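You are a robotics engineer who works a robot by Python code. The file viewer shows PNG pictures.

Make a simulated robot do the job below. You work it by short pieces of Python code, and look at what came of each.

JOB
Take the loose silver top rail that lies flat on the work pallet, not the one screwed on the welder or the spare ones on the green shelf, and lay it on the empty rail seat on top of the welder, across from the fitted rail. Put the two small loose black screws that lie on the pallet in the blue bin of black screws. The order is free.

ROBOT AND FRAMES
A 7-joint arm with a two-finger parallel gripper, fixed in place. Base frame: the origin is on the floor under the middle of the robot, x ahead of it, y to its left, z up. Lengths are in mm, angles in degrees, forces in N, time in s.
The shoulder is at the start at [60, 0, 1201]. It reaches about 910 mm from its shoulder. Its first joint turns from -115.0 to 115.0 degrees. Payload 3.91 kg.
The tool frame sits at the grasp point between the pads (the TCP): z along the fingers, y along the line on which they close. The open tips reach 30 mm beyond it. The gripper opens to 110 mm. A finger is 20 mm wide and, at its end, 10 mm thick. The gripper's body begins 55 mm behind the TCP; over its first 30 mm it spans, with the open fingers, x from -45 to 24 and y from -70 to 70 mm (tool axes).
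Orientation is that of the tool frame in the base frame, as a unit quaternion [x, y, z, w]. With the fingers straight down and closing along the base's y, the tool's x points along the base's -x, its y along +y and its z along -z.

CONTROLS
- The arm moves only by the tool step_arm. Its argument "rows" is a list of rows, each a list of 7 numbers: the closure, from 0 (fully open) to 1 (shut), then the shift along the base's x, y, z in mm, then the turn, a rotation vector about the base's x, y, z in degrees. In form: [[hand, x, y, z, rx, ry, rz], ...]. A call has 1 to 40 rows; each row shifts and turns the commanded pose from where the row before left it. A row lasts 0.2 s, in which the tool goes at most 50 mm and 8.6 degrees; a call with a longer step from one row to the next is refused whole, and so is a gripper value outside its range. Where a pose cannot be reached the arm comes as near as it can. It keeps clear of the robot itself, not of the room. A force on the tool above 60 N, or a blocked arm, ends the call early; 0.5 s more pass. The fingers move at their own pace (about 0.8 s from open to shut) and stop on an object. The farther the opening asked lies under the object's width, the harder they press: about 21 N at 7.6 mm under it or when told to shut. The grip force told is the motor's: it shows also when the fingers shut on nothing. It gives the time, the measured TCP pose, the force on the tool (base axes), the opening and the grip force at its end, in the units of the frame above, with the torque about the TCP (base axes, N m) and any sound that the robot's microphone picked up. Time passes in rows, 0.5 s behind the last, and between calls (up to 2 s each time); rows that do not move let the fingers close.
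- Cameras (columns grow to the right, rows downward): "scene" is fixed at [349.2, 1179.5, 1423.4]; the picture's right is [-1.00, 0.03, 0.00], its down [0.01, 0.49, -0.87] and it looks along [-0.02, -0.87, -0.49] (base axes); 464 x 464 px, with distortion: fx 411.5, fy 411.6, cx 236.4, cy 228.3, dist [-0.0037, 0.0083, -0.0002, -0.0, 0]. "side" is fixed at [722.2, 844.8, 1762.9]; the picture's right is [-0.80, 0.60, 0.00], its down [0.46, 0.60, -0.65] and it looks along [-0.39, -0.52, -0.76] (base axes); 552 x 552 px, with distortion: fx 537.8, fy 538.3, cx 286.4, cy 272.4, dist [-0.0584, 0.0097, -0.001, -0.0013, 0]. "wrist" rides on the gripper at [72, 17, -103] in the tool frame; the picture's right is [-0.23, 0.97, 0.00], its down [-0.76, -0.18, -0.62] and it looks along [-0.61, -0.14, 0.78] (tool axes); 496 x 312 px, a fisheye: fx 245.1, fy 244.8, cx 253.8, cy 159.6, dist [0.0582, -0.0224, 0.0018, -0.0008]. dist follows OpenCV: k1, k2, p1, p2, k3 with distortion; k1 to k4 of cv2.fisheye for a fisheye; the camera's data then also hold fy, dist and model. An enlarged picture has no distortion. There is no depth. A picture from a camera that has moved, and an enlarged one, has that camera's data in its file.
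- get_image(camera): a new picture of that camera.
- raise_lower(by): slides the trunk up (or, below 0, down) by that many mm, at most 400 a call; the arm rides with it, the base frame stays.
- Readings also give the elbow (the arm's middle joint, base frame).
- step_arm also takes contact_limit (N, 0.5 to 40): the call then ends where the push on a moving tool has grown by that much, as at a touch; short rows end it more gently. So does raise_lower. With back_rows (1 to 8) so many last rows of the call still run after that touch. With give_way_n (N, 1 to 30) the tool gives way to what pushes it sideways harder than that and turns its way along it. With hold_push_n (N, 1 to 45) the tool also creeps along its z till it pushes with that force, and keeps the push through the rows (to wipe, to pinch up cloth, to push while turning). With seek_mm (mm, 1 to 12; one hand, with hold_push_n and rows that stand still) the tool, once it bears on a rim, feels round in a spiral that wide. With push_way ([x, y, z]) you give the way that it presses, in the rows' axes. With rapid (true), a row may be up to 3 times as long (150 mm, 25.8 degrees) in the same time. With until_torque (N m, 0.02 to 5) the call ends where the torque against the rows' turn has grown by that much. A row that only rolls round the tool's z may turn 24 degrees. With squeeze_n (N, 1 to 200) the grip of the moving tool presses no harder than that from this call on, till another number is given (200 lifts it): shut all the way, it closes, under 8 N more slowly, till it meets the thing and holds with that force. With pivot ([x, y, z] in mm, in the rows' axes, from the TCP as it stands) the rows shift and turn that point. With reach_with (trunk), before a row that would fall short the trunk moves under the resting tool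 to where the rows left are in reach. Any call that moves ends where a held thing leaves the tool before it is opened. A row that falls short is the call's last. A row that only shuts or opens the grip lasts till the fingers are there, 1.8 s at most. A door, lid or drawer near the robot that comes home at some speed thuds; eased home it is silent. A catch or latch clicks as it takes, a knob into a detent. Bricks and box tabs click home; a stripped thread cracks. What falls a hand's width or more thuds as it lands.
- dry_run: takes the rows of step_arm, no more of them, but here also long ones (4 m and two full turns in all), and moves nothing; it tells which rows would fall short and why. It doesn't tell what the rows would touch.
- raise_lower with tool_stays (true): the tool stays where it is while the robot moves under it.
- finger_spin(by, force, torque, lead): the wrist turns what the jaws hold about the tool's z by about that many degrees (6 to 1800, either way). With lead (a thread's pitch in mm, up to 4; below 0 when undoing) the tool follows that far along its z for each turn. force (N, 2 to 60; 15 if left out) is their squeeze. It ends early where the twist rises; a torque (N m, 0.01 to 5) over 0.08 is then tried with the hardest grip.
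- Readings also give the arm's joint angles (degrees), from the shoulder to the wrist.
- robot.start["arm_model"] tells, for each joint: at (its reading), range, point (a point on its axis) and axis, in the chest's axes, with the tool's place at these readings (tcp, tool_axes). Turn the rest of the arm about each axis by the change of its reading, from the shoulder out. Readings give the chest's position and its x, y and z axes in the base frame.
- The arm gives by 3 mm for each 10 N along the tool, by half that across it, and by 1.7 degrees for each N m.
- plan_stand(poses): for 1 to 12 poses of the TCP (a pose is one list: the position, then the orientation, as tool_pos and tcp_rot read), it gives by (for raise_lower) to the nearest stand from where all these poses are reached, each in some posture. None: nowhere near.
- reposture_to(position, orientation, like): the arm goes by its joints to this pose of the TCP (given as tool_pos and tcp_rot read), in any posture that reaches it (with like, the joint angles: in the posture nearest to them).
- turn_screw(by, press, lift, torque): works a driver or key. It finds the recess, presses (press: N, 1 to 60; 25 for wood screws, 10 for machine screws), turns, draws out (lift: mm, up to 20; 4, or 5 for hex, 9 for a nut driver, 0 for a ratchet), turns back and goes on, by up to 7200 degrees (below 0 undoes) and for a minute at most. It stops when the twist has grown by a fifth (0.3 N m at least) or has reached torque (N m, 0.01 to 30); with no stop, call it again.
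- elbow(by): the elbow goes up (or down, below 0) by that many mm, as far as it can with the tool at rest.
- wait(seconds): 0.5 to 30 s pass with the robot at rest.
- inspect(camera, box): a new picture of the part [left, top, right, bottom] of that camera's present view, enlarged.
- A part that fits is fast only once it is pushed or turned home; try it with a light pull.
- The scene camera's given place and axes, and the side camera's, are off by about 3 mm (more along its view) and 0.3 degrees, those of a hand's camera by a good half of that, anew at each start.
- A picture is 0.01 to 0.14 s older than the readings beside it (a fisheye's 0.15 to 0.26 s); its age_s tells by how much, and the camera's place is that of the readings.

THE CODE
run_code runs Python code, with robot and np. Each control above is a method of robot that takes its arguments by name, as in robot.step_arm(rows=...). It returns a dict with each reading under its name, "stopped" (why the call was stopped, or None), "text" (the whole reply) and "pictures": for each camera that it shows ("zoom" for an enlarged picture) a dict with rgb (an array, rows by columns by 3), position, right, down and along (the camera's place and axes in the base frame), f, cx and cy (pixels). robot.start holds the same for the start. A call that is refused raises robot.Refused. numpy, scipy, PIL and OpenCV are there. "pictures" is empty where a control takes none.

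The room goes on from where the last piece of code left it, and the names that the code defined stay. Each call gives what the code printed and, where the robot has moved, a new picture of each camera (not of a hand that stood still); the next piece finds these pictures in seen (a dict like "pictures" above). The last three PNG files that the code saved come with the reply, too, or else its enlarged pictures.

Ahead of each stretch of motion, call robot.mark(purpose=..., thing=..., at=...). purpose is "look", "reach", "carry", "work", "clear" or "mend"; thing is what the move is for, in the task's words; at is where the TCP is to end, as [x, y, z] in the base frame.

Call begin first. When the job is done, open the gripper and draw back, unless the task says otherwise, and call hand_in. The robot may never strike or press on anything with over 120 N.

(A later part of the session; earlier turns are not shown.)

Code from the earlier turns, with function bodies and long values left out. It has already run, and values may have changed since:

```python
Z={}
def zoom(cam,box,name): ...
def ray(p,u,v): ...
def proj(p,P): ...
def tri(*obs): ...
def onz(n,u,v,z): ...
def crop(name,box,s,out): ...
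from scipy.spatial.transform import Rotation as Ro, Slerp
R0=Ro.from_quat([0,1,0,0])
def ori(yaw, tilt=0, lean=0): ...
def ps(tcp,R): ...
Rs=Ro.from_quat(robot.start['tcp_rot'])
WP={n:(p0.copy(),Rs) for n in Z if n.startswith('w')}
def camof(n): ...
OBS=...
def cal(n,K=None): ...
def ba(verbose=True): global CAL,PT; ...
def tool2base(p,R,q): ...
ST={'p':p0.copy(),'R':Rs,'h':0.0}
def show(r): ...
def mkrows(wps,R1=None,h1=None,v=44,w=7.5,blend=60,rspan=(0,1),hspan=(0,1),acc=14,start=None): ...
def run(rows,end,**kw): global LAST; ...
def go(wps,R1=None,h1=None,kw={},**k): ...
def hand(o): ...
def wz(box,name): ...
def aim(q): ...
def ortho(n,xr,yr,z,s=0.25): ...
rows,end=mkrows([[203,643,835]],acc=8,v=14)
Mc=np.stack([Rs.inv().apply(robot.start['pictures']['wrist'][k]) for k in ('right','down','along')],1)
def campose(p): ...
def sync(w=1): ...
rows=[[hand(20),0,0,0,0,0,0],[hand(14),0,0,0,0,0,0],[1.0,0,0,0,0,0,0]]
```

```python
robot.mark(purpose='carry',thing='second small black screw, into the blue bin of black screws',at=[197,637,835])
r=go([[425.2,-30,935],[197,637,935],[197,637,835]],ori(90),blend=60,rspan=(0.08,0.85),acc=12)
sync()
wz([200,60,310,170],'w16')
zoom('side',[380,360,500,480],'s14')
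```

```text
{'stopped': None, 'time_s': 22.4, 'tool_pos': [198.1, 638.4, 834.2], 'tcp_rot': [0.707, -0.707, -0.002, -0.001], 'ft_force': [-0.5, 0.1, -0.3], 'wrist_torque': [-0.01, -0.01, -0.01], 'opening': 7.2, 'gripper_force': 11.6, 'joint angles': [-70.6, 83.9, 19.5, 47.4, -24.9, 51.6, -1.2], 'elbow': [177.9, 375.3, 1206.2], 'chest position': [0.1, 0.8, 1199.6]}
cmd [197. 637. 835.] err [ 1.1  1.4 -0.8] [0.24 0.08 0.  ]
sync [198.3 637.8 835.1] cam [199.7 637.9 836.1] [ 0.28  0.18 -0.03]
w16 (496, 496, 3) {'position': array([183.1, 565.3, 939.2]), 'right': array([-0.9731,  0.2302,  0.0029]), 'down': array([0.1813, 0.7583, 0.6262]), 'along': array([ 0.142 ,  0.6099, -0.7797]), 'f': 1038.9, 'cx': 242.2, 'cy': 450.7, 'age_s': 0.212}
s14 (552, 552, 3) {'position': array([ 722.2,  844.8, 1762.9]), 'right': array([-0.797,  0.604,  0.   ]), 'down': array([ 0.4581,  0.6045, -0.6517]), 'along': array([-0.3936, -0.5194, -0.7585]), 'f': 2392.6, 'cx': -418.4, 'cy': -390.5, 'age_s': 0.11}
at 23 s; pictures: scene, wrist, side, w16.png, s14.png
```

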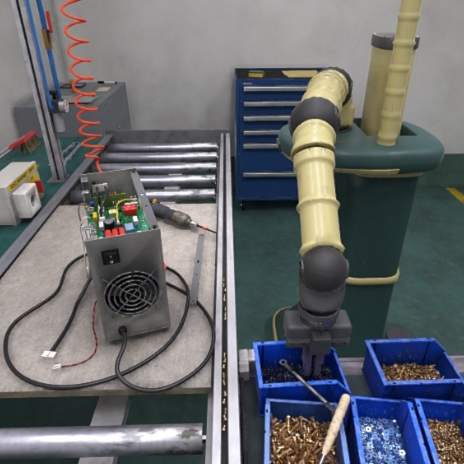

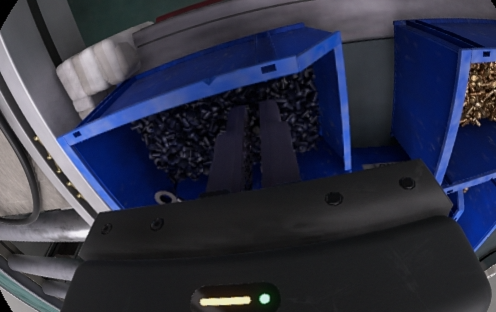

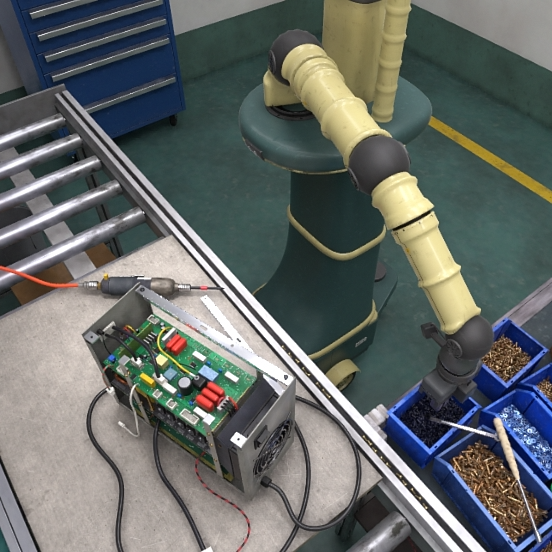

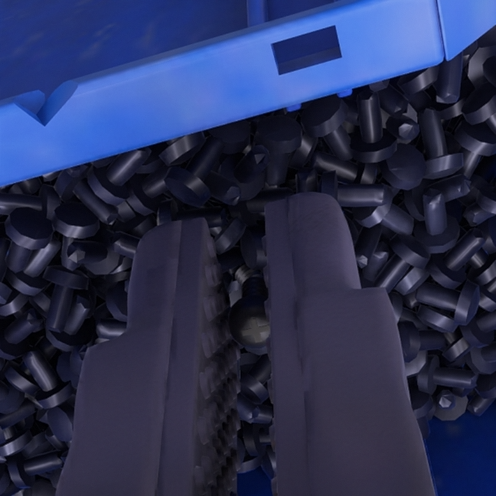

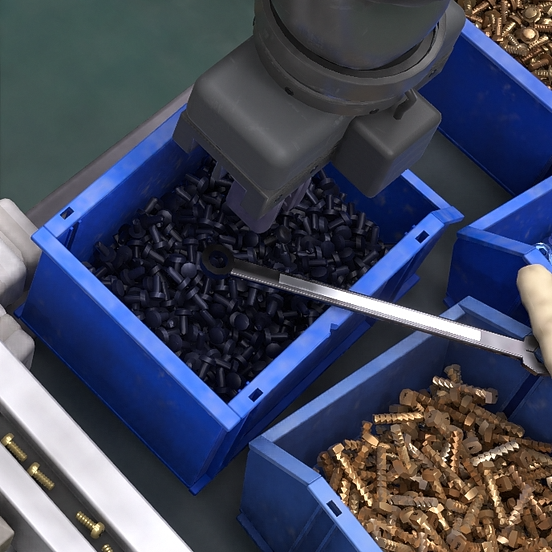

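```python
robot.mark(purpose='clear',thing='second small black screw, let go in the blue bin',at=[198,638,835])
r=run([[hand(30),0,0,0,0,0,0]],{'h':hand(30)})
sync()
wz([200,60,310,170],'w17')
wz([50,100,200,220],'w18')
zoom('side',[390,370,482,462],'s15')
```

```text
{'stopped': None, 'time_s': 24.5, 'tool_pos': [200.8, 637.2, 836.9], 'tcp_rot': [-0.707, 0.707, 0.002, 0.001], 'ft_force': [0.6, -0.2, 0.2], 'wrist_torque': [-0.01, -0.02, -0.03], 'opening': 30.1, 'gripper_force': 0.1, 'joint angles': [-70.3, 83.8, 19.5, 47.6, -24.9, 51.5, -1.3], 'elbow': [179.2, 374.6, 1207.0], 'chest position': [0.1, 0.8, 1199.6]}
mean force: [0.01, 0.06, 0.0]
cmd [198.3 637.8 835.1] err [ 2.5 -0.6  1.8] [0.24 0.08 0.  ]
sync [199.9 637.3 836.1] cam [200.7 636.9 836.4] [0.24 0.28 0.  ]
w17 (496, 496, 3) {'position': array([183.9, 564.6, 939.7]), 'right': array([-0.9733,  0.2292,  0.004 ]), 'down': array([0.1812, 0.7588, 0.6256]), 'along': array([ 0.1404,  0.6097, -0.7801]), 'f': 1038.9, 'cx': 242.2, 'cy': 450.7, 'age_s': 0.211}
w18 (496, 496, 3) {'position': array([183.9, 565.2, 939. ]), 'right': array([-0.9738,  0.2276,  0.0022]), 'down': array([0.1792, 0.7606, 0.6241]), 'along': array([ 0.1403,  0.608 , -0.7814]), 'f': 583.4, 'cx': 625.7, 'cy': 246.4, 'age_s': 0.2}
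s15 (552, 552, 3) {'position': array([ 722.2,  844.8, 1762.9]), 'right': array([-0.797,  0.604,  0.   ]), 'down': array([ 0.4581,  0.6045, -0.6517]), 'along': array([-0.3936, -0.5194, -0.7585]), 'f': 3126.5, 'cx': -605.7, 'cy': -569.3, 'age_s': 0.091}
at 26 s; pictures: scene, wrist, side, w17.png, w18.png, s15.png
```

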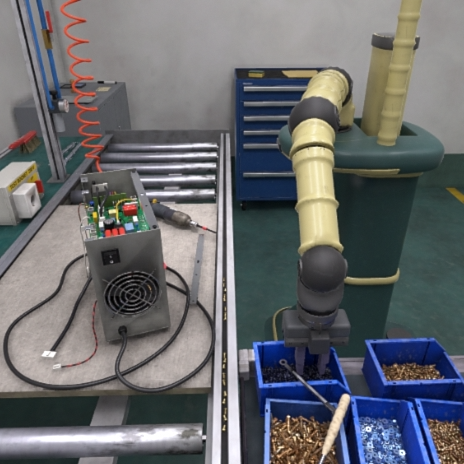

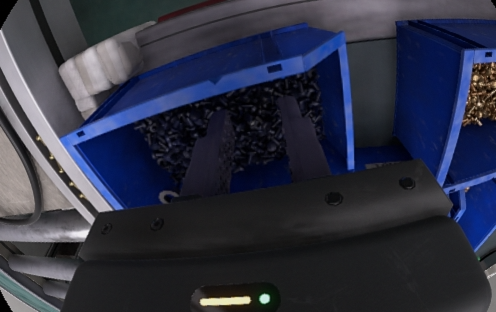

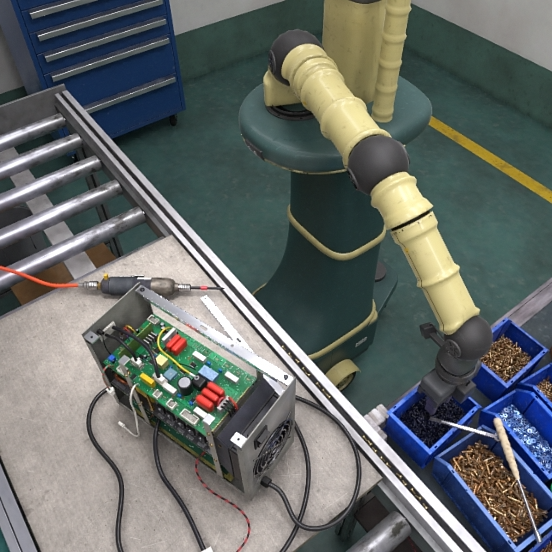

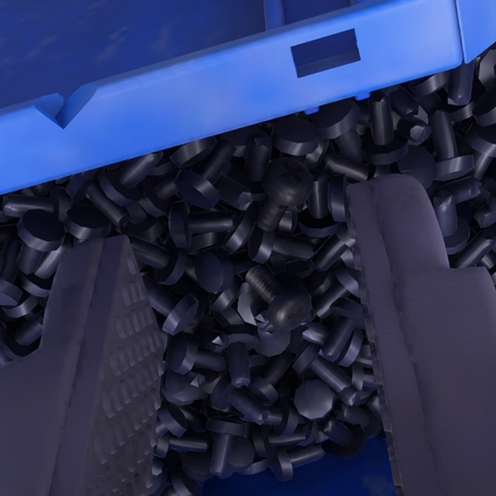

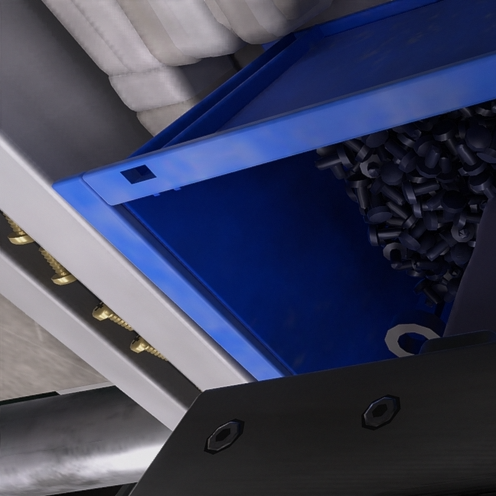

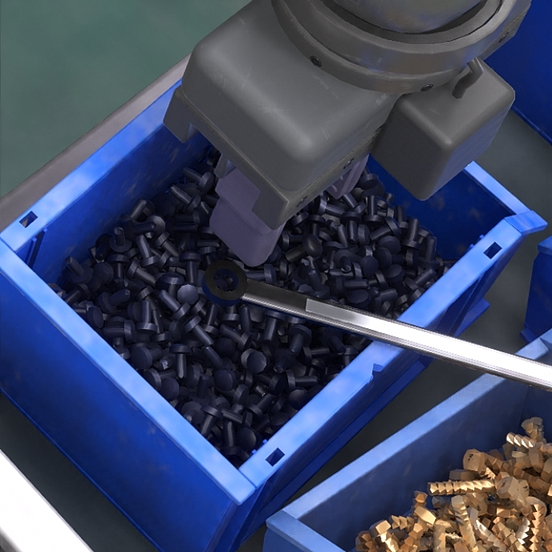

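```python
q,R=campose(Z['w17']); 
OBS['bB']+= [('w17',325,53)]
OBS['bA']+= [('w18',138,175)]
OBS['ring']+= [('w18',413,342)]
ba(['rfar','rslot','rmid','rnear','seatfar','post1','post2','bA','bB','ring','fpL','fpR','npL','npR','palcorner','fslot','fhole'])
def T(*o): return tri(*[(cal(n),u,v) for n,u,v in o])
def O(n,u,v,z): return onz(cal(n),u,v,z)
sf=PT['seatfar']; sn=O('s4',172,445,sf[2]); print(sf,sn,np.linalg.norm(sn-sf))
a=(sn-sf)/np.linalg.norm(sn-sf); b=np.cross(a,[0,0,1]); SC=(sf+sn)/2
print('seat yaw',np.degrees(np.arctan2(-a[0],a[1])),SC)
def S(P): P=np.array(P)-SC; return np.array([P@a,P@b,P[2]]).round(1)
for nm,o in {'conn2':(('s5',56,165),('c4',141,272)),'yellow':(('s1',176,254),('c4',110,258)),'cap':(('s5',211,193),('c4',178,297))}.items():
    P,e=T(*o); print(nm,S(P),e)
for n in ('post1','post2','fpL','fpR','npL','npR','fsfar','fsnear','fslot','fhole'): print(n,S(PT[n]))
for uv in [(215,430),(260,378),(320,335),(380,311),(430,305),(490,313)]:
    print('red',T(('w3',*uv),('c3',32,125)))
zoom('scene',[72,160,149,237],'c9')
zoom('scene',[72,200,149,277],'c10')
zoom('side',[105,320,197,412],'s16')
```

```text
[[ 1.6   0.54  0.01 -0.11 -0.16  0.16]
 [-0.06 -0.94 -2.79  0.05 -0.1   0.14]
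 [ 0.22 -0.14 -0.69 -0.04 -0.07  0.1 ]]
palcorner [387.3 -70.6 814.9] sd [0.7 0.9 1.7] res [0.2, 0.2, 1.3, 0.2]
rfar [429.4 156.8 824.2] sd [0.6 0.5 1.3] res [0.0, 0.3, 0.9, 0.4, 0.4]
rslot [430.7 291.9 824.8] sd [0.6 0.6 1.5] res [0.2, 0.1, 0.4]
rmid [431.4 349.8 825.4] sd [0.7 0.6 1.5] res [0.0, 0.4, 0.2]
rnear [432.6 450.7 826. ] sd [0.7 0.7 1.4] res [0.0, 0.2]
seatfar [ 684.9  282.  1052.8] sd [1.  1.2 1.5] res [0.1, 0.3]
fpL [ 695.5  273.  1060.6] sd [1.  1.2 1.5] res [0.1, 0.4]
fpR [ 572.8  231.8 1059.7] sd [0.8 1.1 1.4] res [0.1, 0.2]
npL [ 595.9  575.9 1061.4] sd [0.9 1.  1.5] res [0.0, 0.0]
npR [ 473.2  534.9 1060.9] sd [0.8 0.9 1.4] res [0.1, 0.1]
post1 [ 661.7  350.7 1052.4] sd [0.9 1.1 1.5] res [0.1, 0.3]
post2 [ 608.8  511.1 1052.2] sd [0.9 1.  1.5] res [0.0, 0.0]
fslot [ 534.4  375.8 1055.9] sd [0.8 1.  1.4] res [0.1, 0.2]
fhole [ 516.   430.1 1055.2] sd [0.8 0.9 1.4] res [0.1, 0.2]
bA [288.1 601.1 843.8] sd [0.7 0.7 1.3] res [0.1, 0.2, 0.0]
bB [183.4 596.5 843.8] sd [0.5 0.6 1.5] res [0.2, 0.1, 0.0]
ring [255.5 653.5 847.2] sd [0.6 0.8 1.3] res [0.1, 0.1, 0.1]
[[-0.3, 0.1], [-0.1, -0.1]]
[ 684.92038399  281.99189475 1052.77407273] [ 592.5  561.6 1052.8] 294.48636737893844
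seat yaw 18.2905504351462 [ 638.71019199  421.79594737 1052.78703636]
conn2 [-35.2 -23.3 -46.4] [0.7, 0.7]
yellow [-48.  -12.2 -42.8] [0.4, 0.4]
cap [  8.3 -37.6 -39.3] [0.1, 0.1]
post1 [-74.7  -0.4  -0.4]
post2 [94.1 -0.4 -0.6]
fpL [-159.1    7.2    7.8]
fpR [-159.7 -122.2    6.9]
npL [159.8   7.7   8.6]
npR [ 159.4 -121.6    8.1]
fsfar [-147.1 -114.2    3.5]
fsnear [ 147.2 -114.     8.2]
fslot [ -11.  -113.5    3.1]
fhole [  46.4 -113.9    2.4]
red (array([548.6, 238.1, 784.7]), [24.1, 24.1])
red (array([530.1, 269.3, 800.4]), [10.2, 10.2])
red (array([515.3, 304.6, 822. ]), [1.6, 1.6])
red (array([507.2, 335. , 842.2]), [1.0, 1.0])
red (array([504.5, 357.8, 858.3]), [0.7, 0.7])
red (array([505.3, 382.9, 877.2]), [6.4, 6.4])
c9 (464, 464, 3) {'position': array([ 349.2, 1179.5, 1423.4]), 'right': array([-0.9996,  0.0269,  0.    ]), 'down': array([ 0.0133,  0.4932, -0.8698]), 'along': array([-0.0234, -0.8695, -0.4934]), 'f': 2478.6, 'cx': 990.3, 'cy': 411.4, 'age_s': 0.097}
c10 (464, 464, 3) {'position': array([ 349.2, 1179.5, 1423.4]), 'right': array([-0.9996,  0.0269,  0.    ]), 'down': array([ 0.0133,  0.4932, -0.8698]), 'along': array([-0.0234, -0.8695, -0.4934]), 'f': 2478.6, 'cx': 990.3, 'cy': 170.4, 'age_s': 0.096}
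s16 (552, 552, 3) {'position': array([ 722.2,  844.8, 1762.9]), 'right': array([-0.797,  0.604,  0.   ]), 'down': array([ 0.4581,  0.6045, -0.6517]), 'along': array([-0.3936, -0.5194, -0.7585]), 'f': 3172.6, 'cx': 1080.0, 'cy': -280.4, 'age_s': 0.113}
at 29 s; pictures: c9.png, c10.png, s16.png
```

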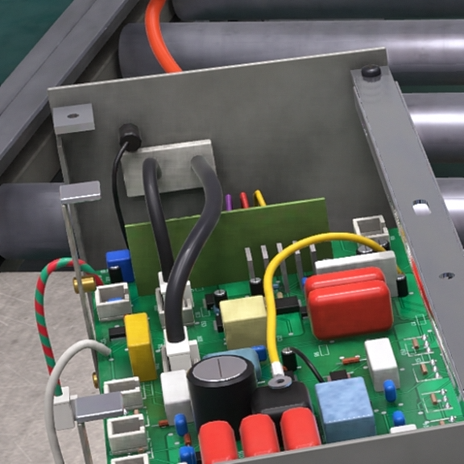

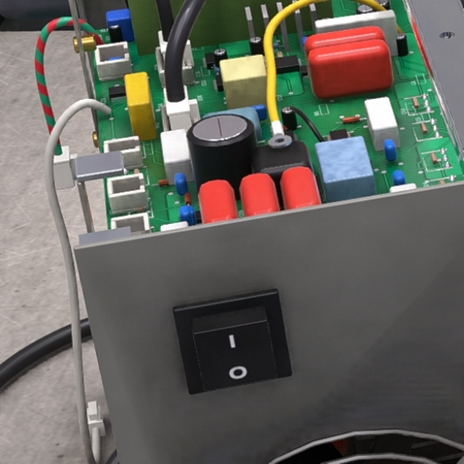

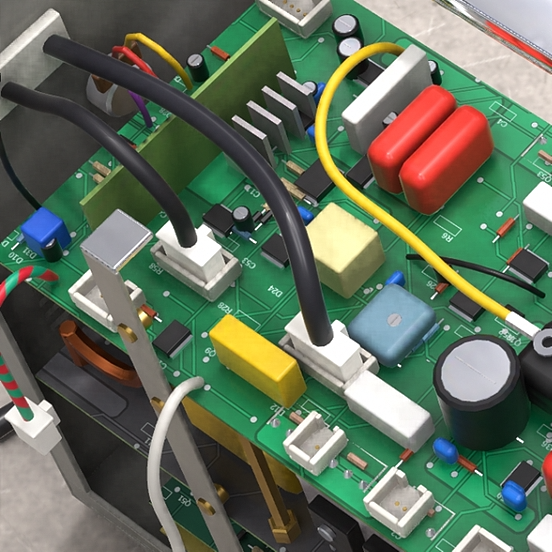

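```python
ra=PT['rnear']-PT['rfar']; ryaw=np.degrees(np.arctan2(-ra[0],ra[1])); print(ryaw)
robot.mark(purpose='reach',thing='loose silver top rail on the pallet',at=[430.6,271,847])
r=go([[200,637,945],[430.6,271,945],[430.6,271,878]],ori(90+ryaw,25),hand(34),blend=[55,45],rspan=(0.15,0.9),hspan=(0.2,0.6),acc=12)
sync()
wz([170,0,330,160],'w19')
zoom('side',[185,270,277,362],'s17')
zoom('scene',[160,215,237,292],'c11')
```

```text
-0.6140441540840753
{'stopped': None, 'time_s': 34.1, 'tool_pos': [427.4, 270.3, 879.0], 'tcp_rot': [-0.686, 0.695, 0.151, 0.152], 'ft_force': [-0.9, -0.1, -0.1], 'wrist_torque': [-0.01, 0.0, 0.02], 'opening': 33.0, 'gripper_force': 0.0, 'joint angles': [-10.0, 60.9, 20.9, 117.4, -44.7, -7.4, -25.4], 'elbow': [411.6, 75.0, 1361.9], 'chest position': [0.4, 0.4, 1199.6]}
cmd [430.6 271.  878. ] err [-3.2 -0.7  1. ] [-0.25  0.08 -0.12]
sync [428.7 270.9 878.4] cam [428.1 271.3 878.1] [-0.14  0.16  0.18]
w19 (496, 496, 3) {'position': array([410.4, 162.6, 941.6]), 'right': array([-0.9714,  0.2158,  0.0982]), 'down': array([0.1844, 0.4275, 0.885 ]), 'along': array([ 0.1491,  0.8778, -0.4551]), 'f': 639.1, 'cx': 260.5, 'cy': 494.8, 'age_s': 0.216}
s17 (552, 552, 3) {'position': array([ 722.2,  844.8, 1762.9]), 'right': array([-0.797,  0.604,  0.   ]), 'down': array([ 0.4581,  0.6045, -0.6517]), 'along': array([-0.3936, -0.5194, -0.7585]), 'f': 3214.0, 'cx': 608.1, 'cy': 14.6, 'age_s': 0.116}
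c11 (464, 464, 3) {'position': array([ 349.2, 1179.5, 1423.4]), 'right': array([-0.9996,  0.0269,  0.    ]), 'down': array([ 0.0133,  0.4932, -0.8698]), 'along': array([-0.0234, -0.8695, -0.4934]), 'f': 2478.6, 'cx': 460.4, 'cy': 80.2, 'age_s': 0.118}
at 35 s; pictures: scene, wrist, side, w19.png, s17.png, c11.png
```

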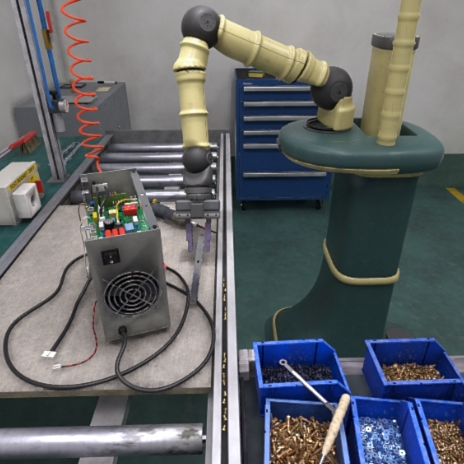

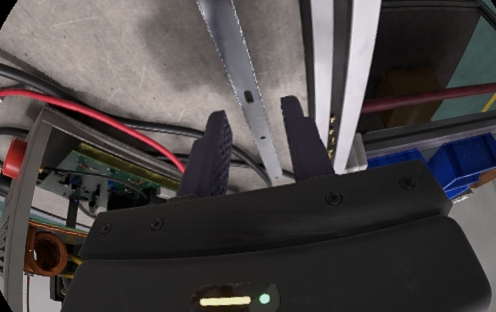

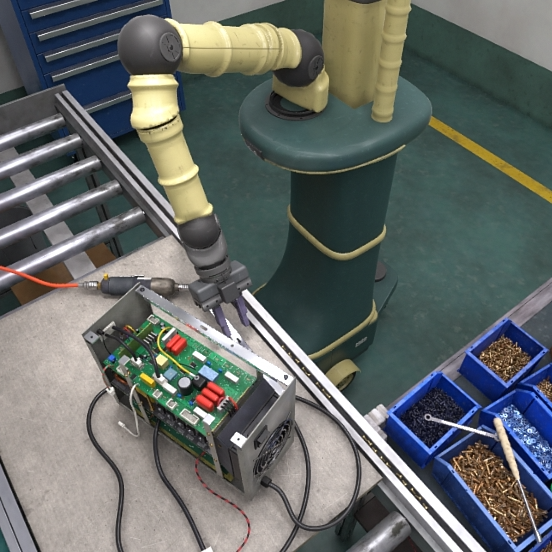

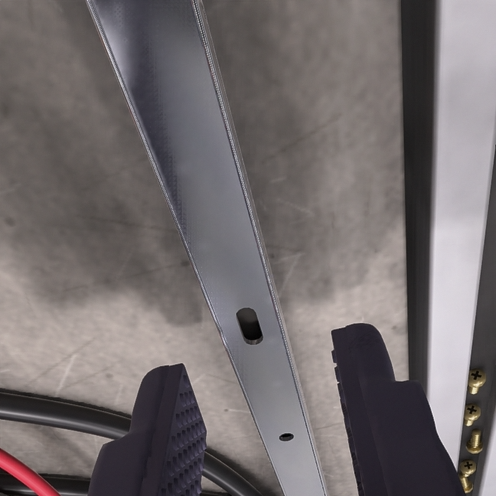

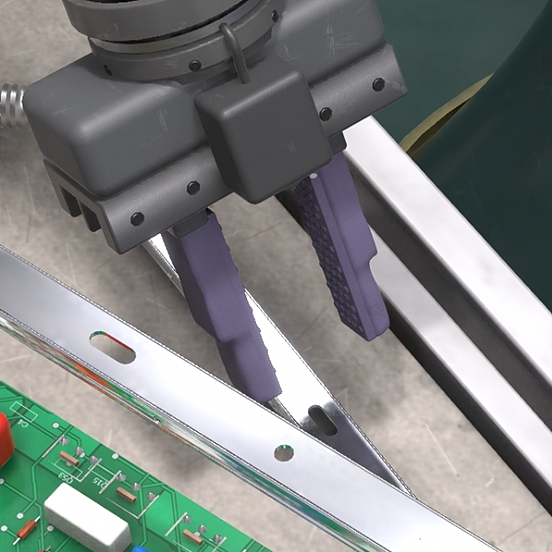

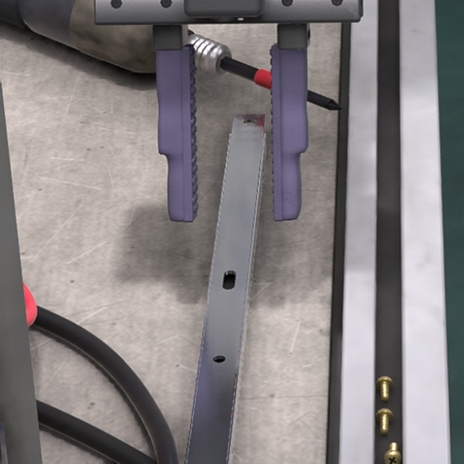

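```python
wz([225,110,308,193],'w20')
wz([210,60,293,143],'w21')
for n in ('w19','w20','w21'):
    q,R=campose(Z[n]); print(n,q.round(1),(R*ST['R'].inv()).as_rotvec(degrees=True).round(2))
    print([proj(cal(n),PT[k])[0].round(1) for k in ('rslot','rmid','rnear')])
print(O('w19',88,0,824.5),O('w19',198,0,824.5),O('w19',275,490,825.8),O('w19',321,490,825.8))
q,R=campose(Z['w21'])
for qq in [(-10,17,30),(10,17,30),(10,27,30),(10,-17,30),(10,-27,30),(-10,-17,30)]:
    Q=tool2base(q,R,qq); print(qq,Q.round(1),[proj(cal(n),Q)[0].round(0) for n in ('s17','c11','w21')])
```

```text
w20 (496, 496, 3) {'position': array([410.5, 162.6, 941.8]), 'right': array([-0.9715,  0.2154,  0.0982]), 'down': array([0.1843, 0.4276, 0.8849]), 'along': array([ 0.1487,  0.8779, -0.4552]), 'f': 1430.7, 'cx': 171.1, 'cy': 297.1, 'age_s': 0.191}
w21 (496, 496, 3) {'position': array([411.6, 163.3, 943.4]), 'right': array([-0.972 ,  0.2137,  0.0971]), 'down': array([0.1824, 0.4273, 0.8855]), 'along': array([ 0.1478,  0.8785, -0.4543]), 'f': 1366.2, 'cx': 261.4, 'cy': 588.6, 'age_s': 0.217}
w19 [428.  271.3 878. ] [-0.14  0.18  0.2 ]
[array([248.9, 326.7]), array([285.9, 438.4]), array([321.6, 545. ])]
w20 [428.  271.3 878.2] [-0.14  0.18  0.22]
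[array([145.3, -80.3]), array([228. , 169.8]), array([307.6, 408.7])]
w21 [429.  272.1 879.9] [-0.1   0.1   0.32]
[array([242. , 211.4]), array([319.3, 454.2]), array([393.4, 685.8])]
[437.5 211.5 824.5] [420.8 216.  824.5] [442.5 385.3 825.8] [425.  392.9 825.8]
(-10, 17, 30) [412.1 293.8 856.9] [array([365., 344.]), array([269., 218.]), array([431., 402.])]
(10, 17, 30) [412.  275.7 848.5] [array([337., 323.]), array([272., 212.]), array([401., 240.])]
(10, 27, 30) [402.  275.8 848.5] [array([361., 309.]), array([295., 212.]), array([497., 219.])]
(10, -17, 30) [446.  275.5 848.4] [array([254., 372.]), array([193., 213.]), array([ 90., 308.])]
(10, -27, 30) [456.  275.5 848.4] [array([229., 387.]), array([170., 214.]), array([  2., 328.])]
(-10, -17, 30) [446.1 293.7 856.9] [array([281., 394.]), array([188., 220.]), array([142., 460.])]
at 38 s; pictures: w20.png, w21.png
```

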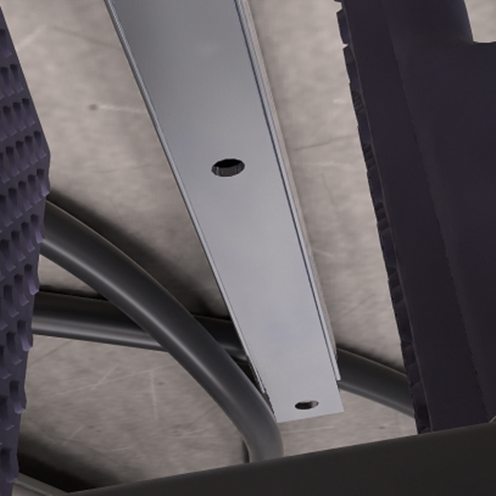

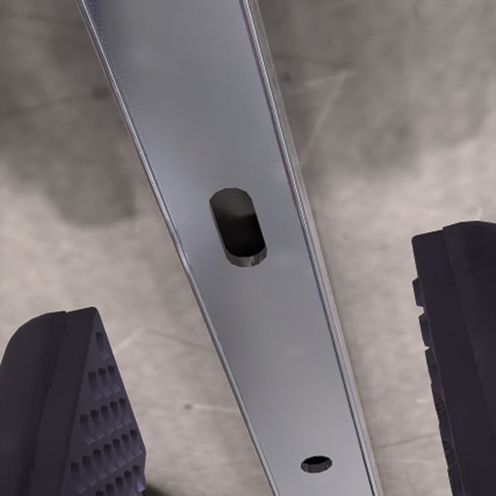

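```python
def avgpose(n=8):
    Q=[];RR=[]
    for i in range(n):
        q,R=campose(robot.get_image(camera='wrist')['pictures']['wrist'])
        if not Q or np.linalg.norm(q-Q[-1])>0.3: Q.append(q);RR.append(R)
    Q=np.array(Q); R=Ro.concatenate(RR).mean()
    print('avg',len(Q),Q.mean(0).round(1),'sd',Q.std(0).round(2),(R*ST['R'].inv()).as_rotvec(degrees=True).round(2))
    return Q.mean(0),R
def setpose(names,q,R):
    for n in names:
        M=R.as_matrix()@Mc; Z[n]['position']=q+R.apply([72,17,-103.4])
        for i,k in enumerate(('right','down','along')): Z[n][k]=M[:,i]
        WP[n]=(q,R)
q,R=avgpose()
q=(2*q+campose(Z['w20'])[0]+campose(Z['w21'])[0])/4; print(q)
setpose(['w19','w20','w21'],q,R); ST['p']=q.copy()
OBS['rslot']+=[('w21',238,228)]; OBS['rmid']+=[('w20',228,167.5)]; OBS['rnear']+=[('w20',306.5,405)]
ba(['rfar','rslot','rmid','rnear','seatfar','post1','post2','palcorner'])
gx=np.interp(284,[PT['rfar'][1],PT['rnear'][1]],[PT['rfar'][0],PT['rnear'][0]]); gz=PT['rslot'][2]+23.0
print(gx,gz); assert abs(gx-430.5)<2 and abs(gz-847.8)<2
robot.mark(purpose='reach',thing='loose silver top rail on the pallet',at=[float(gx),271,float(gz)])
r=go([[gx,271,gz]],h1=hand(28),acc=5,v=10)
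q,R=avgpose(4)
wz([200,60,310,170],'w22')
zoom('scene',[160,215,237,292],'c12')
```

```text
avg 1 [428.8 270.4 880. ] sd [0. 0. 0.] [-0.1   0.19  0.09]
[428.66662665 271.02441085 879.50674443]
[[ 1.15  1.56  1.4  -0.07 -0.2   0.17]
 [-0.28 -0.66 -2.33  0.08 -0.11  0.16]
 [ 0.14  0.41 -0.96 -0.07 -0.07  0.07]]
palcorner [387.5 -70.  815.1] sd [0.4 0.8 1.2] res [0.1, 0.2, 1.2, 0.2]
rfar [429.6 157.5 824.5] sd [0.3 0.4 0.8] res [0.0, 0.3, 1.0, 0.5, 0.4]
rslot [430.8 292.8 825.4] sd [0.3 0.4 0.7] res [0.3, 0.2, 0.3, 0.1]
rmid [431.5 350.6 825.9] sd [0.4 0.5 0.7] res [0.1, 0.3, 0.4, 0.1]
rnear [432.7 451.5 826.4] sd [0.4 0.5 0.7] res [0.0, 0.4, 0.4]
seatfar [ 685.   283.  1053.6] sd [0.6 1.1 1.3] res [0.1, 0.3]
post1 [ 661.8  351.7 1053.2] sd [0.6 1.  1.2] res [0.1, 0.3]
post2 [ 608.9  511.9 1053. ] sd [0.6 0.9 1.2] res [0.0, 0.0]
[[-1.0, -0.0], [-0.7, -0.2]]
430.92860597749643 848.3787614654152
{'stopped': None, 'time_s': 40.6, 'tool_pos': [428.8, 268.4, 848.4], 'tcp_rot': [-0.686, 0.695, 0.153, 0.154], 'ft_force': [-0.5, 0.5, 3.9], 'wrist_torque': [0.07, 0.05, 0.02], 'opening': 27.0, 'gripper_force': 0.0, 'joint angles': [-11.8, 65.0, 18.2, 115.0, -44.5, -10.2, -26.5], 'elbow': [415.2, 86.5, 1332.4], 'chest position': [0.6, -0.5, 1200.2]}
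cmd [430.9 271.  848.4] err [-2.1 -2.6  0. ] [ 0.07  0.08 -0.12]
avg 2 [429.6 269.3 847.6] sd [0.06 0.27 0.21] [-0.08  0.01  0.06]
w22 (496, 496, 3) {'position': array([411.6, 161. , 910.9]), 'right': array([-0.9713,  0.2177,  0.096 ]), 'down': array([0.1832, 0.4266, 0.8857]), 'along': array([ 0.1519,  0.8779, -0.4542]), 'f': 1038.9, 'cx': 242.2, 'cy': 450.7, 'age_s': 0.2}
c12 (464, 464, 3) {'position': array([ 349.2, 1179.5, 1423.4]), 'right': array([-0.9996,  0.0269,  0.    ]), 'down': array([ 0.0133,  0.4932, -0.8698]), 'along': array([-0.0234, -0.8695, -0.4934]), 'f': 2478.6, 'cx': 460.4, 'cy': 80.2, 'age_s': 0.121}
at 41 s; pictures: scene, wrist, side, w22.png, c12.png
```

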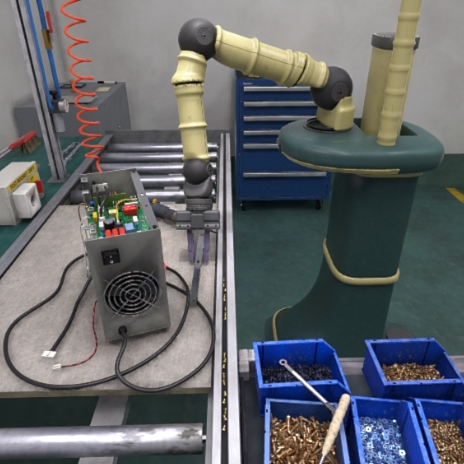

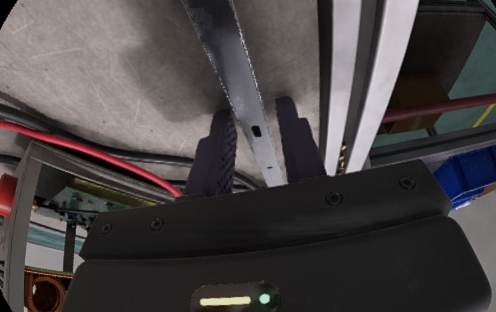

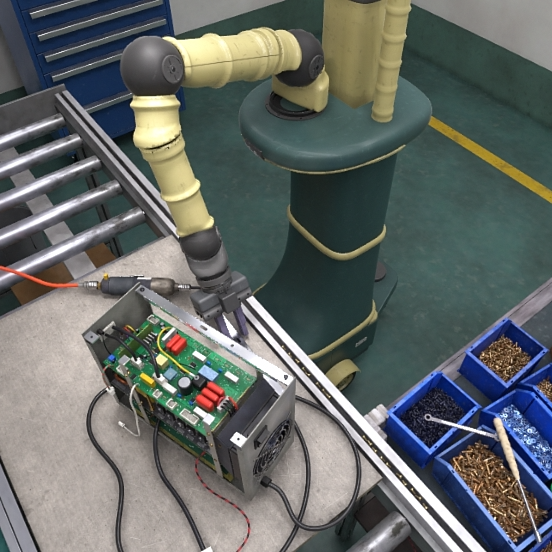

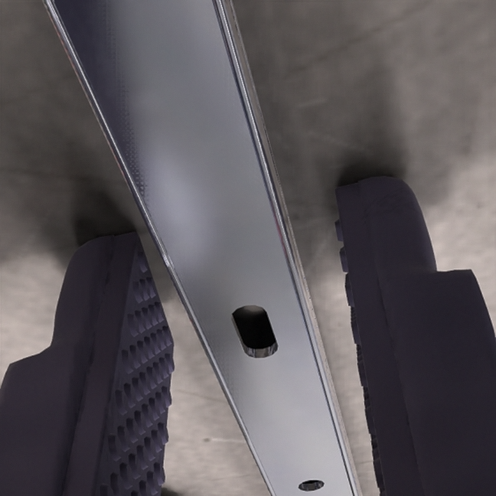

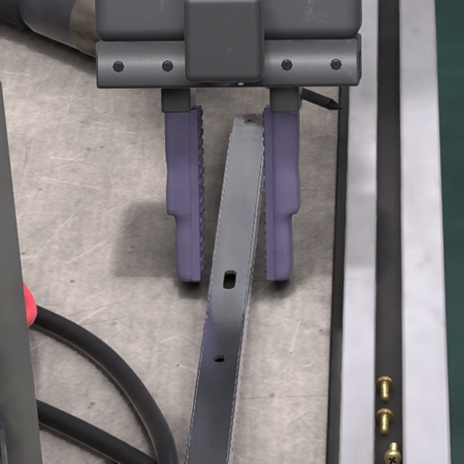

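```python
ST['p']=np.array([429.4,269.1,847.9])
robot.mark(purpose='reach',thing='loose silver top rail on the pallet',at=[430.4,269,848.5])
rows=[[hand(24),1.0,0,1.3,0,0,0],[hand(20),0,0,0,0,0,0],[1.0,0,0,0,0,0,0],[1.0,0,0,0,0,0,0]]
r=run(rows,{'h':1.0,'p':ST['p']+[1,0,0.6]},squeeze_n=200)
q,R=avgpose(4)
wz([200,60,310,170],'w23')
zoom('scene',[160,215,237,292],'c13')
zoom('scene',[160,245,237,322],'c14')
```

```text
{'stopped': None, 'time_s': 43.2, 'tool_pos': [431.5, 269.6, 848.2], 'tcp_rot': [-0.686, 0.695, 0.15, 0.153], 'ft_force': [-0.4, -0.5, 1.0], 'wrist_torque': [-0.11, 0.04, -0.04], 'opening': 16.9, 'gripper_force': 20.8, 'joint angles': [-11.4, 65.0, 18.4, 114.8, -44.6, -9.7, -26.4], 'elbow': [418.8, 86.0, 1335.1], 'chest position': [0.6, -0.4, 1200.1]}
mean force: [-0.07, 0.06, 0.77]
cmd [430.4 269.1 848.5] err [ 1.1  0.5 -0.3] [-0.25 -0.08 -0.15]
avg 1 [431.3 270.3 847.6] sd [0. 0. 0.] [-0.2  -0.    0.03]
w23 (496, 496, 3) {'position': array([413.2, 161.7, 911.3]), 'right': array([-0.9711,  0.2188,  0.0949]), 'down': array([0.1829, 0.4279, 0.8851]), 'along': array([ 0.1531,  0.8769, -0.4556]), 'f': 1038.9, 'cx': 242.2, 'cy': 450.7, 'age_s': 0.192}
c13 (464, 464, 3) {'position': array([ 349.2, 1179.5, 1423.4]), 'right': array([-0.9996,  0.0269,  0.    ]), 'down': array([ 0.0133,  0.4932, -0.8698]), 'along': array([-0.0234, -0.8695, -0.4934]), 'f': 2478.6, 'cx': 460.4, 'cy': 80.2, 'age_s': 0.113}
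c14 (464, 464, 3) {'position': array([ 349.2, 1179.5, 1423.4]), 'right': array([-0.9996,  0.0269,  0.    ]), 'down': array([ 0.0133,  0.4932, -0.8698]), 'along': array([-0.0234, -0.8695, -0.4934]), 'f': 2478.6, 'cx': 460.4, 'cy': -100.7, 'age_s': 0.113}
at 43 s; pictures: scene, wrist, side, w23.png, c13.png, c14.png
```

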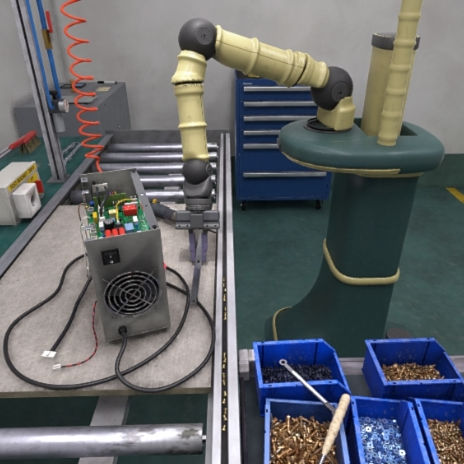

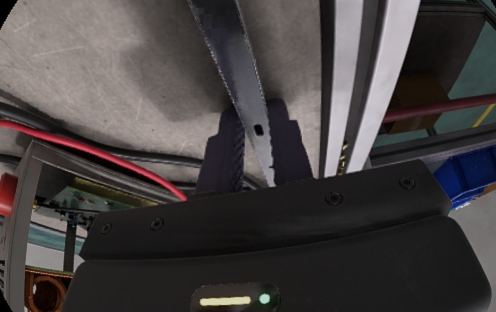

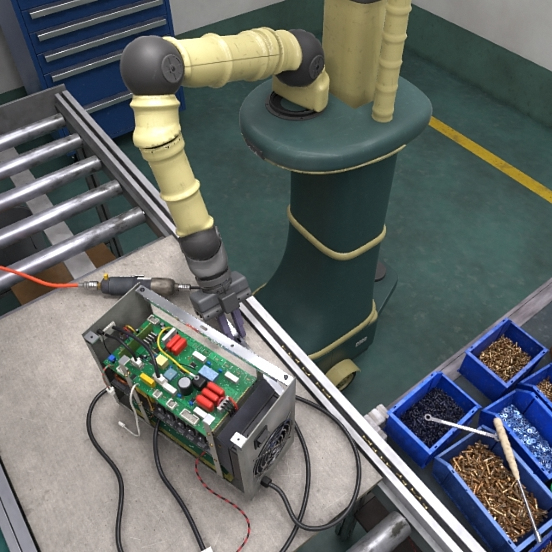

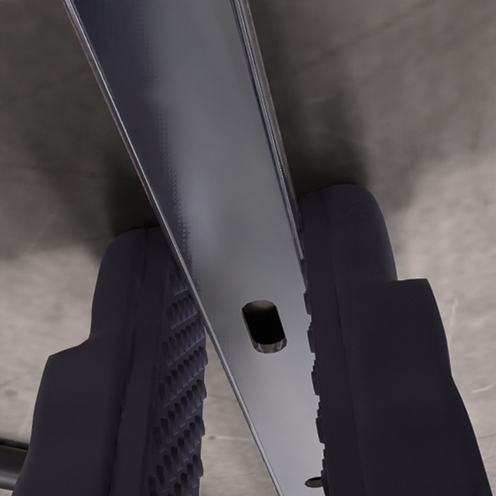

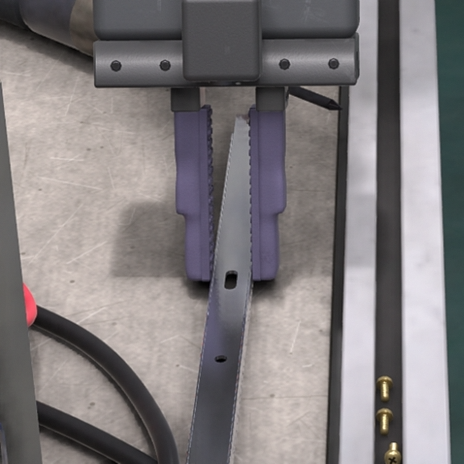

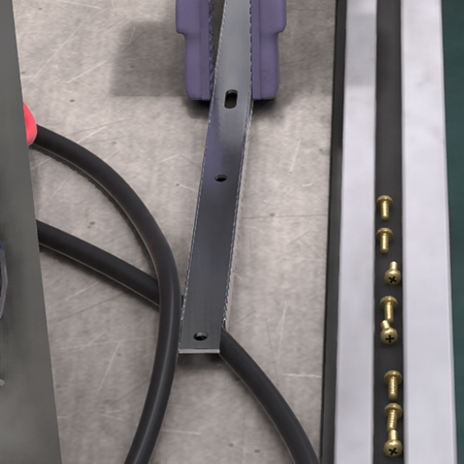

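```python
ST['p']=np.array([431.1,269.8,848.1])
robot.mark(purpose='carry',thing='silver top rail, to the empty rail seat on the welder',at=[649.7,389.7,1077.5])
r=go([[428,272,900],[435,278,1085]],blend=30,acc=9,v=40)
q,R=avgpose(4)
wz([200,60,310,170],'w24')
zoom('side',[150,170,310,330],'s18')
zoom('scene',[150,110,250,210],'c15')
```

```text
{'stopped': None, 'time_s': 46.4, 'tool_pos': [434.5, 280.3, 1087.7], 'tcp_rot': [-0.686, 0.694, 0.152, 0.153], 'ft_force': [-1.0, -0.7, -2.0], 'wrist_torque': [-0.07, 0.03, -0.03], 'opening': 16.9, 'gripper_force': 21.2, 'joint angles': [13.5, 44.1, 57.0, 118.4, -37.6, 24.1, -26.1], 'elbow': [344.5, -37.2, 1465.7], 'chest position': [1.1, -0.3, 1200.4]}
cmd [ 435.  278. 1085.] err [-0.5  2.3  2.7] [-0.07  0.06 -0.04]
avg 1 [ 435.4  280.8 1087.3] sd [0. 0. 0.] [-0.22  0.16  0.29]
w24 (496, 496, 3) {'position': array([ 418. ,  172.2, 1151. ]), 'right': array([-0.9718,  0.2145,  0.0976]), 'down': array([0.1834, 0.429 , 0.8845]), 'along': array([ 0.1479,  0.8775, -0.4562]), 'f': 1038.9, 'cx': 242.2, 'cy': 450.7, 'age_s': 0.202}
s18 (552, 552, 3) {'position': array([ 722.2,  844.8, 1762.9]), 'right': array([-0.797,  0.604,  0.   ]), 'down': array([ 0.4581,  0.6045, -0.6517]), 'along': array([-0.3936, -0.5194, -0.7585]), 'f': 1847.4, 'cx': 470.5, 'cy': 353.0, 'age_s': 0.1}
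c15 (464, 464, 3) {'position': array([ 349.2, 1179.5, 1423.4]), 'right': array([-0.9996,  0.0269,  0.    ]), 'down': array([ 0.0133,  0.4932, -0.8698]), 'along': array([-0.0234, -0.8695, -0.4934]), 'f': 1909.4, 'cx': 400.9, 'cy': 548.6, 'age_s': 0.122}
at 46 s; pictures: scene, wrist, side, w24.png, s18.png, c15.png
```

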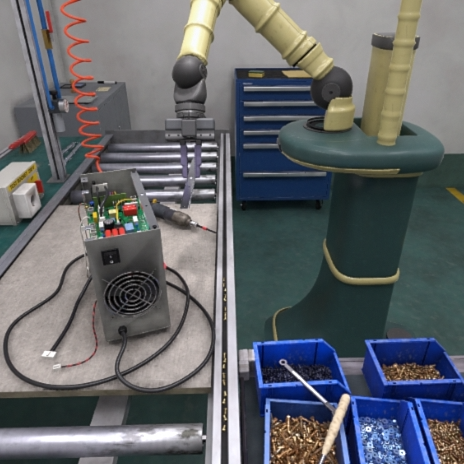

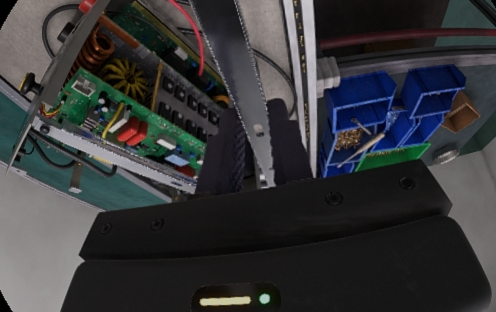

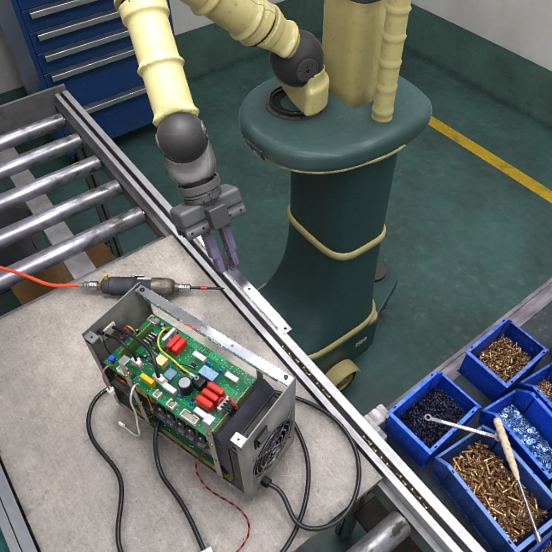

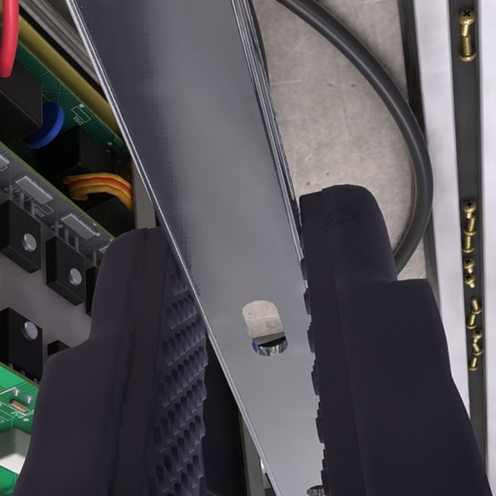

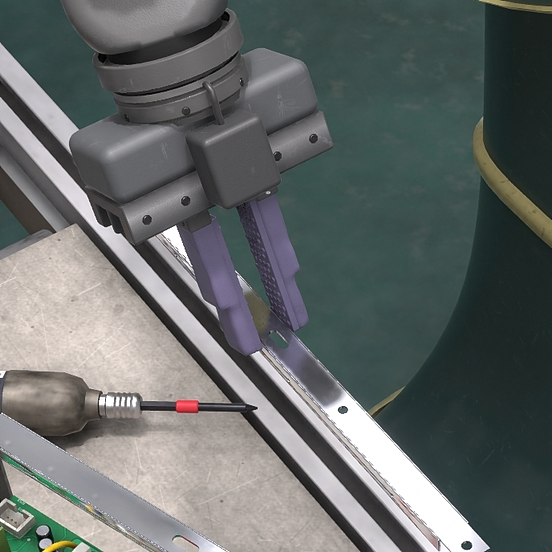

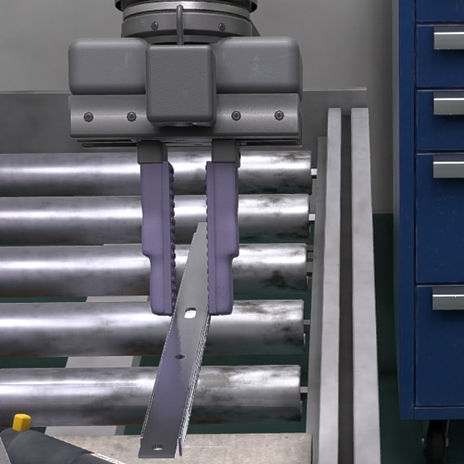

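```python
zoom('side',[210,252,302,344],'s19')
zoom('scene',[155,140,232,217],'c16')
wz([0,90,110,200],'w25')
print(campose(Z['w25'])[0])
```

```text
s19 (552, 552, 3) {'position': array([ 722.2,  844.8, 1762.9]), 'right': array([-0.797,  0.604,  0.   ]), 'down': array([ 0.4581,  0.6045, -0.6517]), 'along': array([-0.3936, -0.5194, -0.7585]), 'f': 3223.0, 'cx': 458.4, 'cy': 122.3, 'age_s': 0.1}
c16 (464, 464, 3) {'position': array([ 349.2, 1179.5, 1423.4]), 'right': array([-0.9996,  0.0269,  0.    ]), 'down': array([ 0.0133,  0.4932, -0.8698]), 'along': array([-0.0234, -0.8695, -0.4934]), 'f': 2478.6, 'cx': 490.2, 'cy': 531.8, 'age_s': 0.122}
w25 (496, 496, 3) {'position': array([ 418. ,  172.2, 1151. ]), 'right': array([-0.9718,  0.2145,  0.0976]), 'down': array([0.1834, 0.429 , 0.8845]), 'along': array([ 0.1479,  0.8775, -0.4562]), 'f': 510.7, 'cx': 828.5, 'cy': 297.5, 'age_s': 0.202}
[ 435.44947729  280.81495322 1087.25937184]
at 46 s; pictures: s19.png, c16.png, w25.png
```

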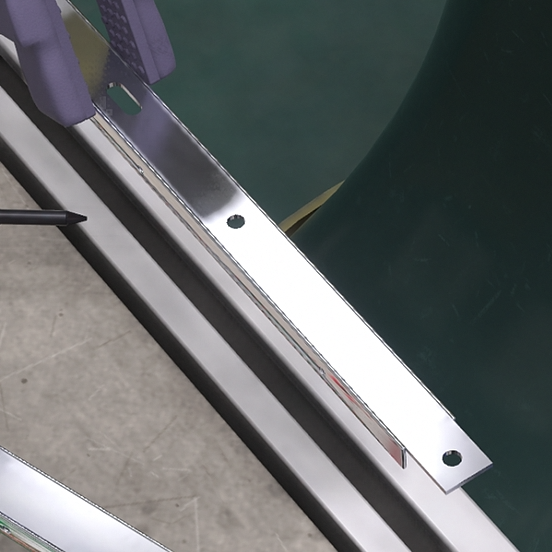

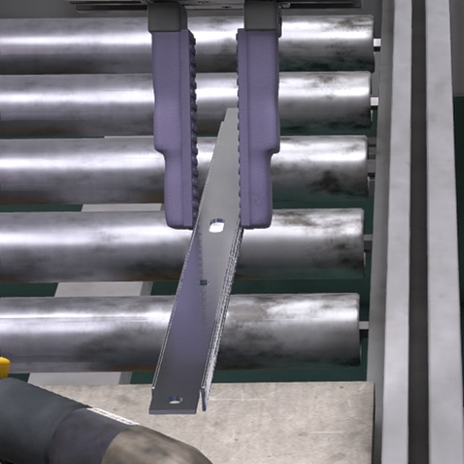

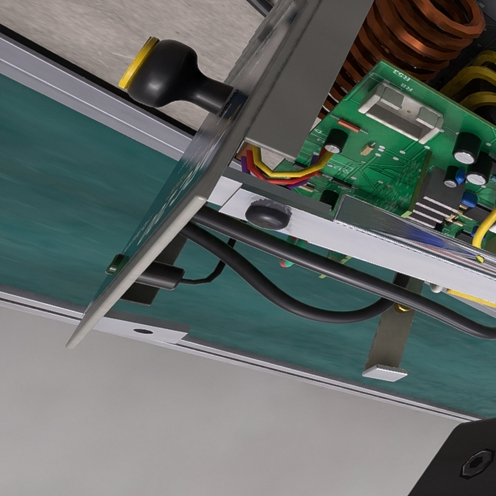

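```python
q=(np.array(LAST['tool_pos'])+campose(Z['w25'])[0])/2; R=Ro.concatenate([campose(Z['w25'])[1],Ro.from_quat(LAST['tcp_rot'])]).mean()
setpose(['w24','w25'],q,R); qL,RL=q,R
for k in ('seatfar','post1','fsfar','fpL','fpR'): print(k,proj(cal('w25'),PT[k])[0].round(1))
OBS['seatfar']+=[('w25',143,331.5)]; OBS['post1']+=[('w25',385,375)]; OBS['fsfar']+=[('w25',268,216)]
OBS['hslot']=[('s19',125,98),('c16',216.5,225.5)]
OBS['hmid']=[('s19',235.5,221),('c16',203,282.5)]
OBS['hnear']=[('s19',452,458),('c16',175,400)]
ba(['rfar','rslot','rmid','rnear','seatfar','post1','post2','hslot','hmid','hnear','fpL','fpR','npL','npR','fsfar','fsnear'])
sf=PT['seatfar']; zs=np.mean([PT[k][2] for k in ('seatfar','post1','post2')]); sn=O('s4',172,445,zs); print(sf,sn,np.linalg.norm(sn-sf))
a=sn-sf;a[2]=0;a/=np.linalg.norm(a); b=np.cross(a,[0,0,1]); SC=(sf+sn)/2
yawof=lambda v: np.degrees(np.arctan2(-v[0],v[1])); pitchof=lambda v: np.degrees(np.arcsin(v[2]/np.linalg.norm(v)))
print('seat yaw',yawof(a),[yawof(PT[k2]-PT[k1]) for k1,k2 in (('post1','post2'),('fpL','npL'),('fpR','npR'),('fsfar','fsnear'))],SC)
for n in ('post1','post2','fpL','fpR','npL','npR','fsfar','fsnear','fslot','fhole'): print(n,S(PT[n]))
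hv=PT['hnear']-PT['hslot']; print('held',yawof(hv),pitchof(hv),np.linalg.norm(hv))
hc=PT['hnear']-hv/np.linalg.norm(hv)*147; print('held centre',hc,hc-qL)
print('ends',[O('s19',*uv,PT['hnear'][2]) for uv in ((446,491),(492,462),(403,446),(454,417))])
```

```text
seatfar [142.6 326.4]
post1 [385.  371.8]
fsfar [262.5 212.3]
fpL [ 69.7 343. ]
fpR [195.9 186. ]
[[ 0.68  1.99  2.41 -0.05 -0.35  0.1 ]
 [-1.8  -1.36 -1.05  0.09 -0.25  0.08]
 [ 0.41  0.45 -1.35 -0.06 -0.1   0.13]]
rfar [429.4 157.4 825. ] sd [0.3 0.3 0.8] res [0.0, 0.3, 1.0, 0.5, 0.4]
rslot [430.8 292.5 825.7] sd [0.3 0.4 0.7] res [0.2, 0.1, 0.5, 0.0]
rmid [431.6 350.4 826.2] sd [0.4 0.4 0.7] res [0.0, 0.4, 0.3, 0.1]
rnear [433.  451.3 826.8] sd [0.4 0.4 0.7] res [0.0, 0.5, 0.3]
seatfar [ 684.5  283.  1055.5] sd [0.5 0.6 0.8] res [0.2, 0.4, 0.5]
fsfar [ 575.9  247.2 1057.9] sd [0.5 0.5 0.7] res [0.4, 0.4, 0.5, 0.6]
fsnear [ 484.1  526.2 1062.4] sd [0.6 0.7 1. ] res [0.0, 0.1]
fpL [ 695.   273.8 1063. ] sd [0.5 0.9 1. ] res [0.1, 0.3]
fpR [ 572.3  232.6 1061.5] sd [0.5 0.9 1. ] res [0.1, 0.3]
npL [ 595.8  576.4 1063.4] sd [0.7 0.7 1. ] res [0.1, 0.2]
npR [ 473.1  535.4 1062.3] sd [0.6 0.7 1. ] res [0.0, 0.1]
post1 [ 661.4  351.4 1054.8] sd [0.5 0.7 0.8] res [0.2, 0.4, 0.5]
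post2 [ 608.7  511.6 1054.2] sd [0.6 0.7 1. ] res [0.0, 0.1]
hslot [ 433.8  302.6 1064. ] sd [0.5 0.8 0.9] res [0.1, 0.2]
hmid [ 434.6  360.  1065.6] sd [0.5 0.7 0.9] res [0.1, 0.1]
hnear [ 435.9  461.2 1068.8] sd [0.6 0.7 0.9] res [0.1, 0.1]
[[-1.0, -0.0], [-0.6, -0.1]]
[ 684.5018504   282.96339126 1055.47527814] [ 592.4  562.  1054.8] 293.84457773785374
seat yaw 18.2665505737028 [np.float64(18.226297376213417), np.float64(18.151151983816053), np.float64(18.152491042836413), np.float64(18.19353723857588)] [ 638.4509252   422.48169563 1055.13763907]
post1 [-74.7  -0.4  -0.4]
post2 [93.9 -0.3 -0.9]
fpL [-158.9    7.1    7.8]
fpR [-159.6 -122.3    6.3]
npL [159.5   7.8   8.2]
npR [ 159.  -121.7    7.1]
fsfar [-146.9 -114.4    2.8]
fsnear [ 146.9 -114.     7.3]
fslot [ -11.1 -113.5    2.4]
fhole [  46.2 -114.     1.6]
held -0.7538005097845512 1.7502021584736769 158.6685757037961
held centre [ 433.93033614  314.29138839 1064.34521095] [ -1.0444025   33.73391178 -23.13447497]
ends [array([ 443.4,  468.5, 1068.8]), array([ 428.5,  468.5, 1068.8]), array([ 443.9,  450.6, 1068.8]), array([ 427.7,  451.2, 1068.8])]
at 46 s; pictures: none, as the robot has not moved
```

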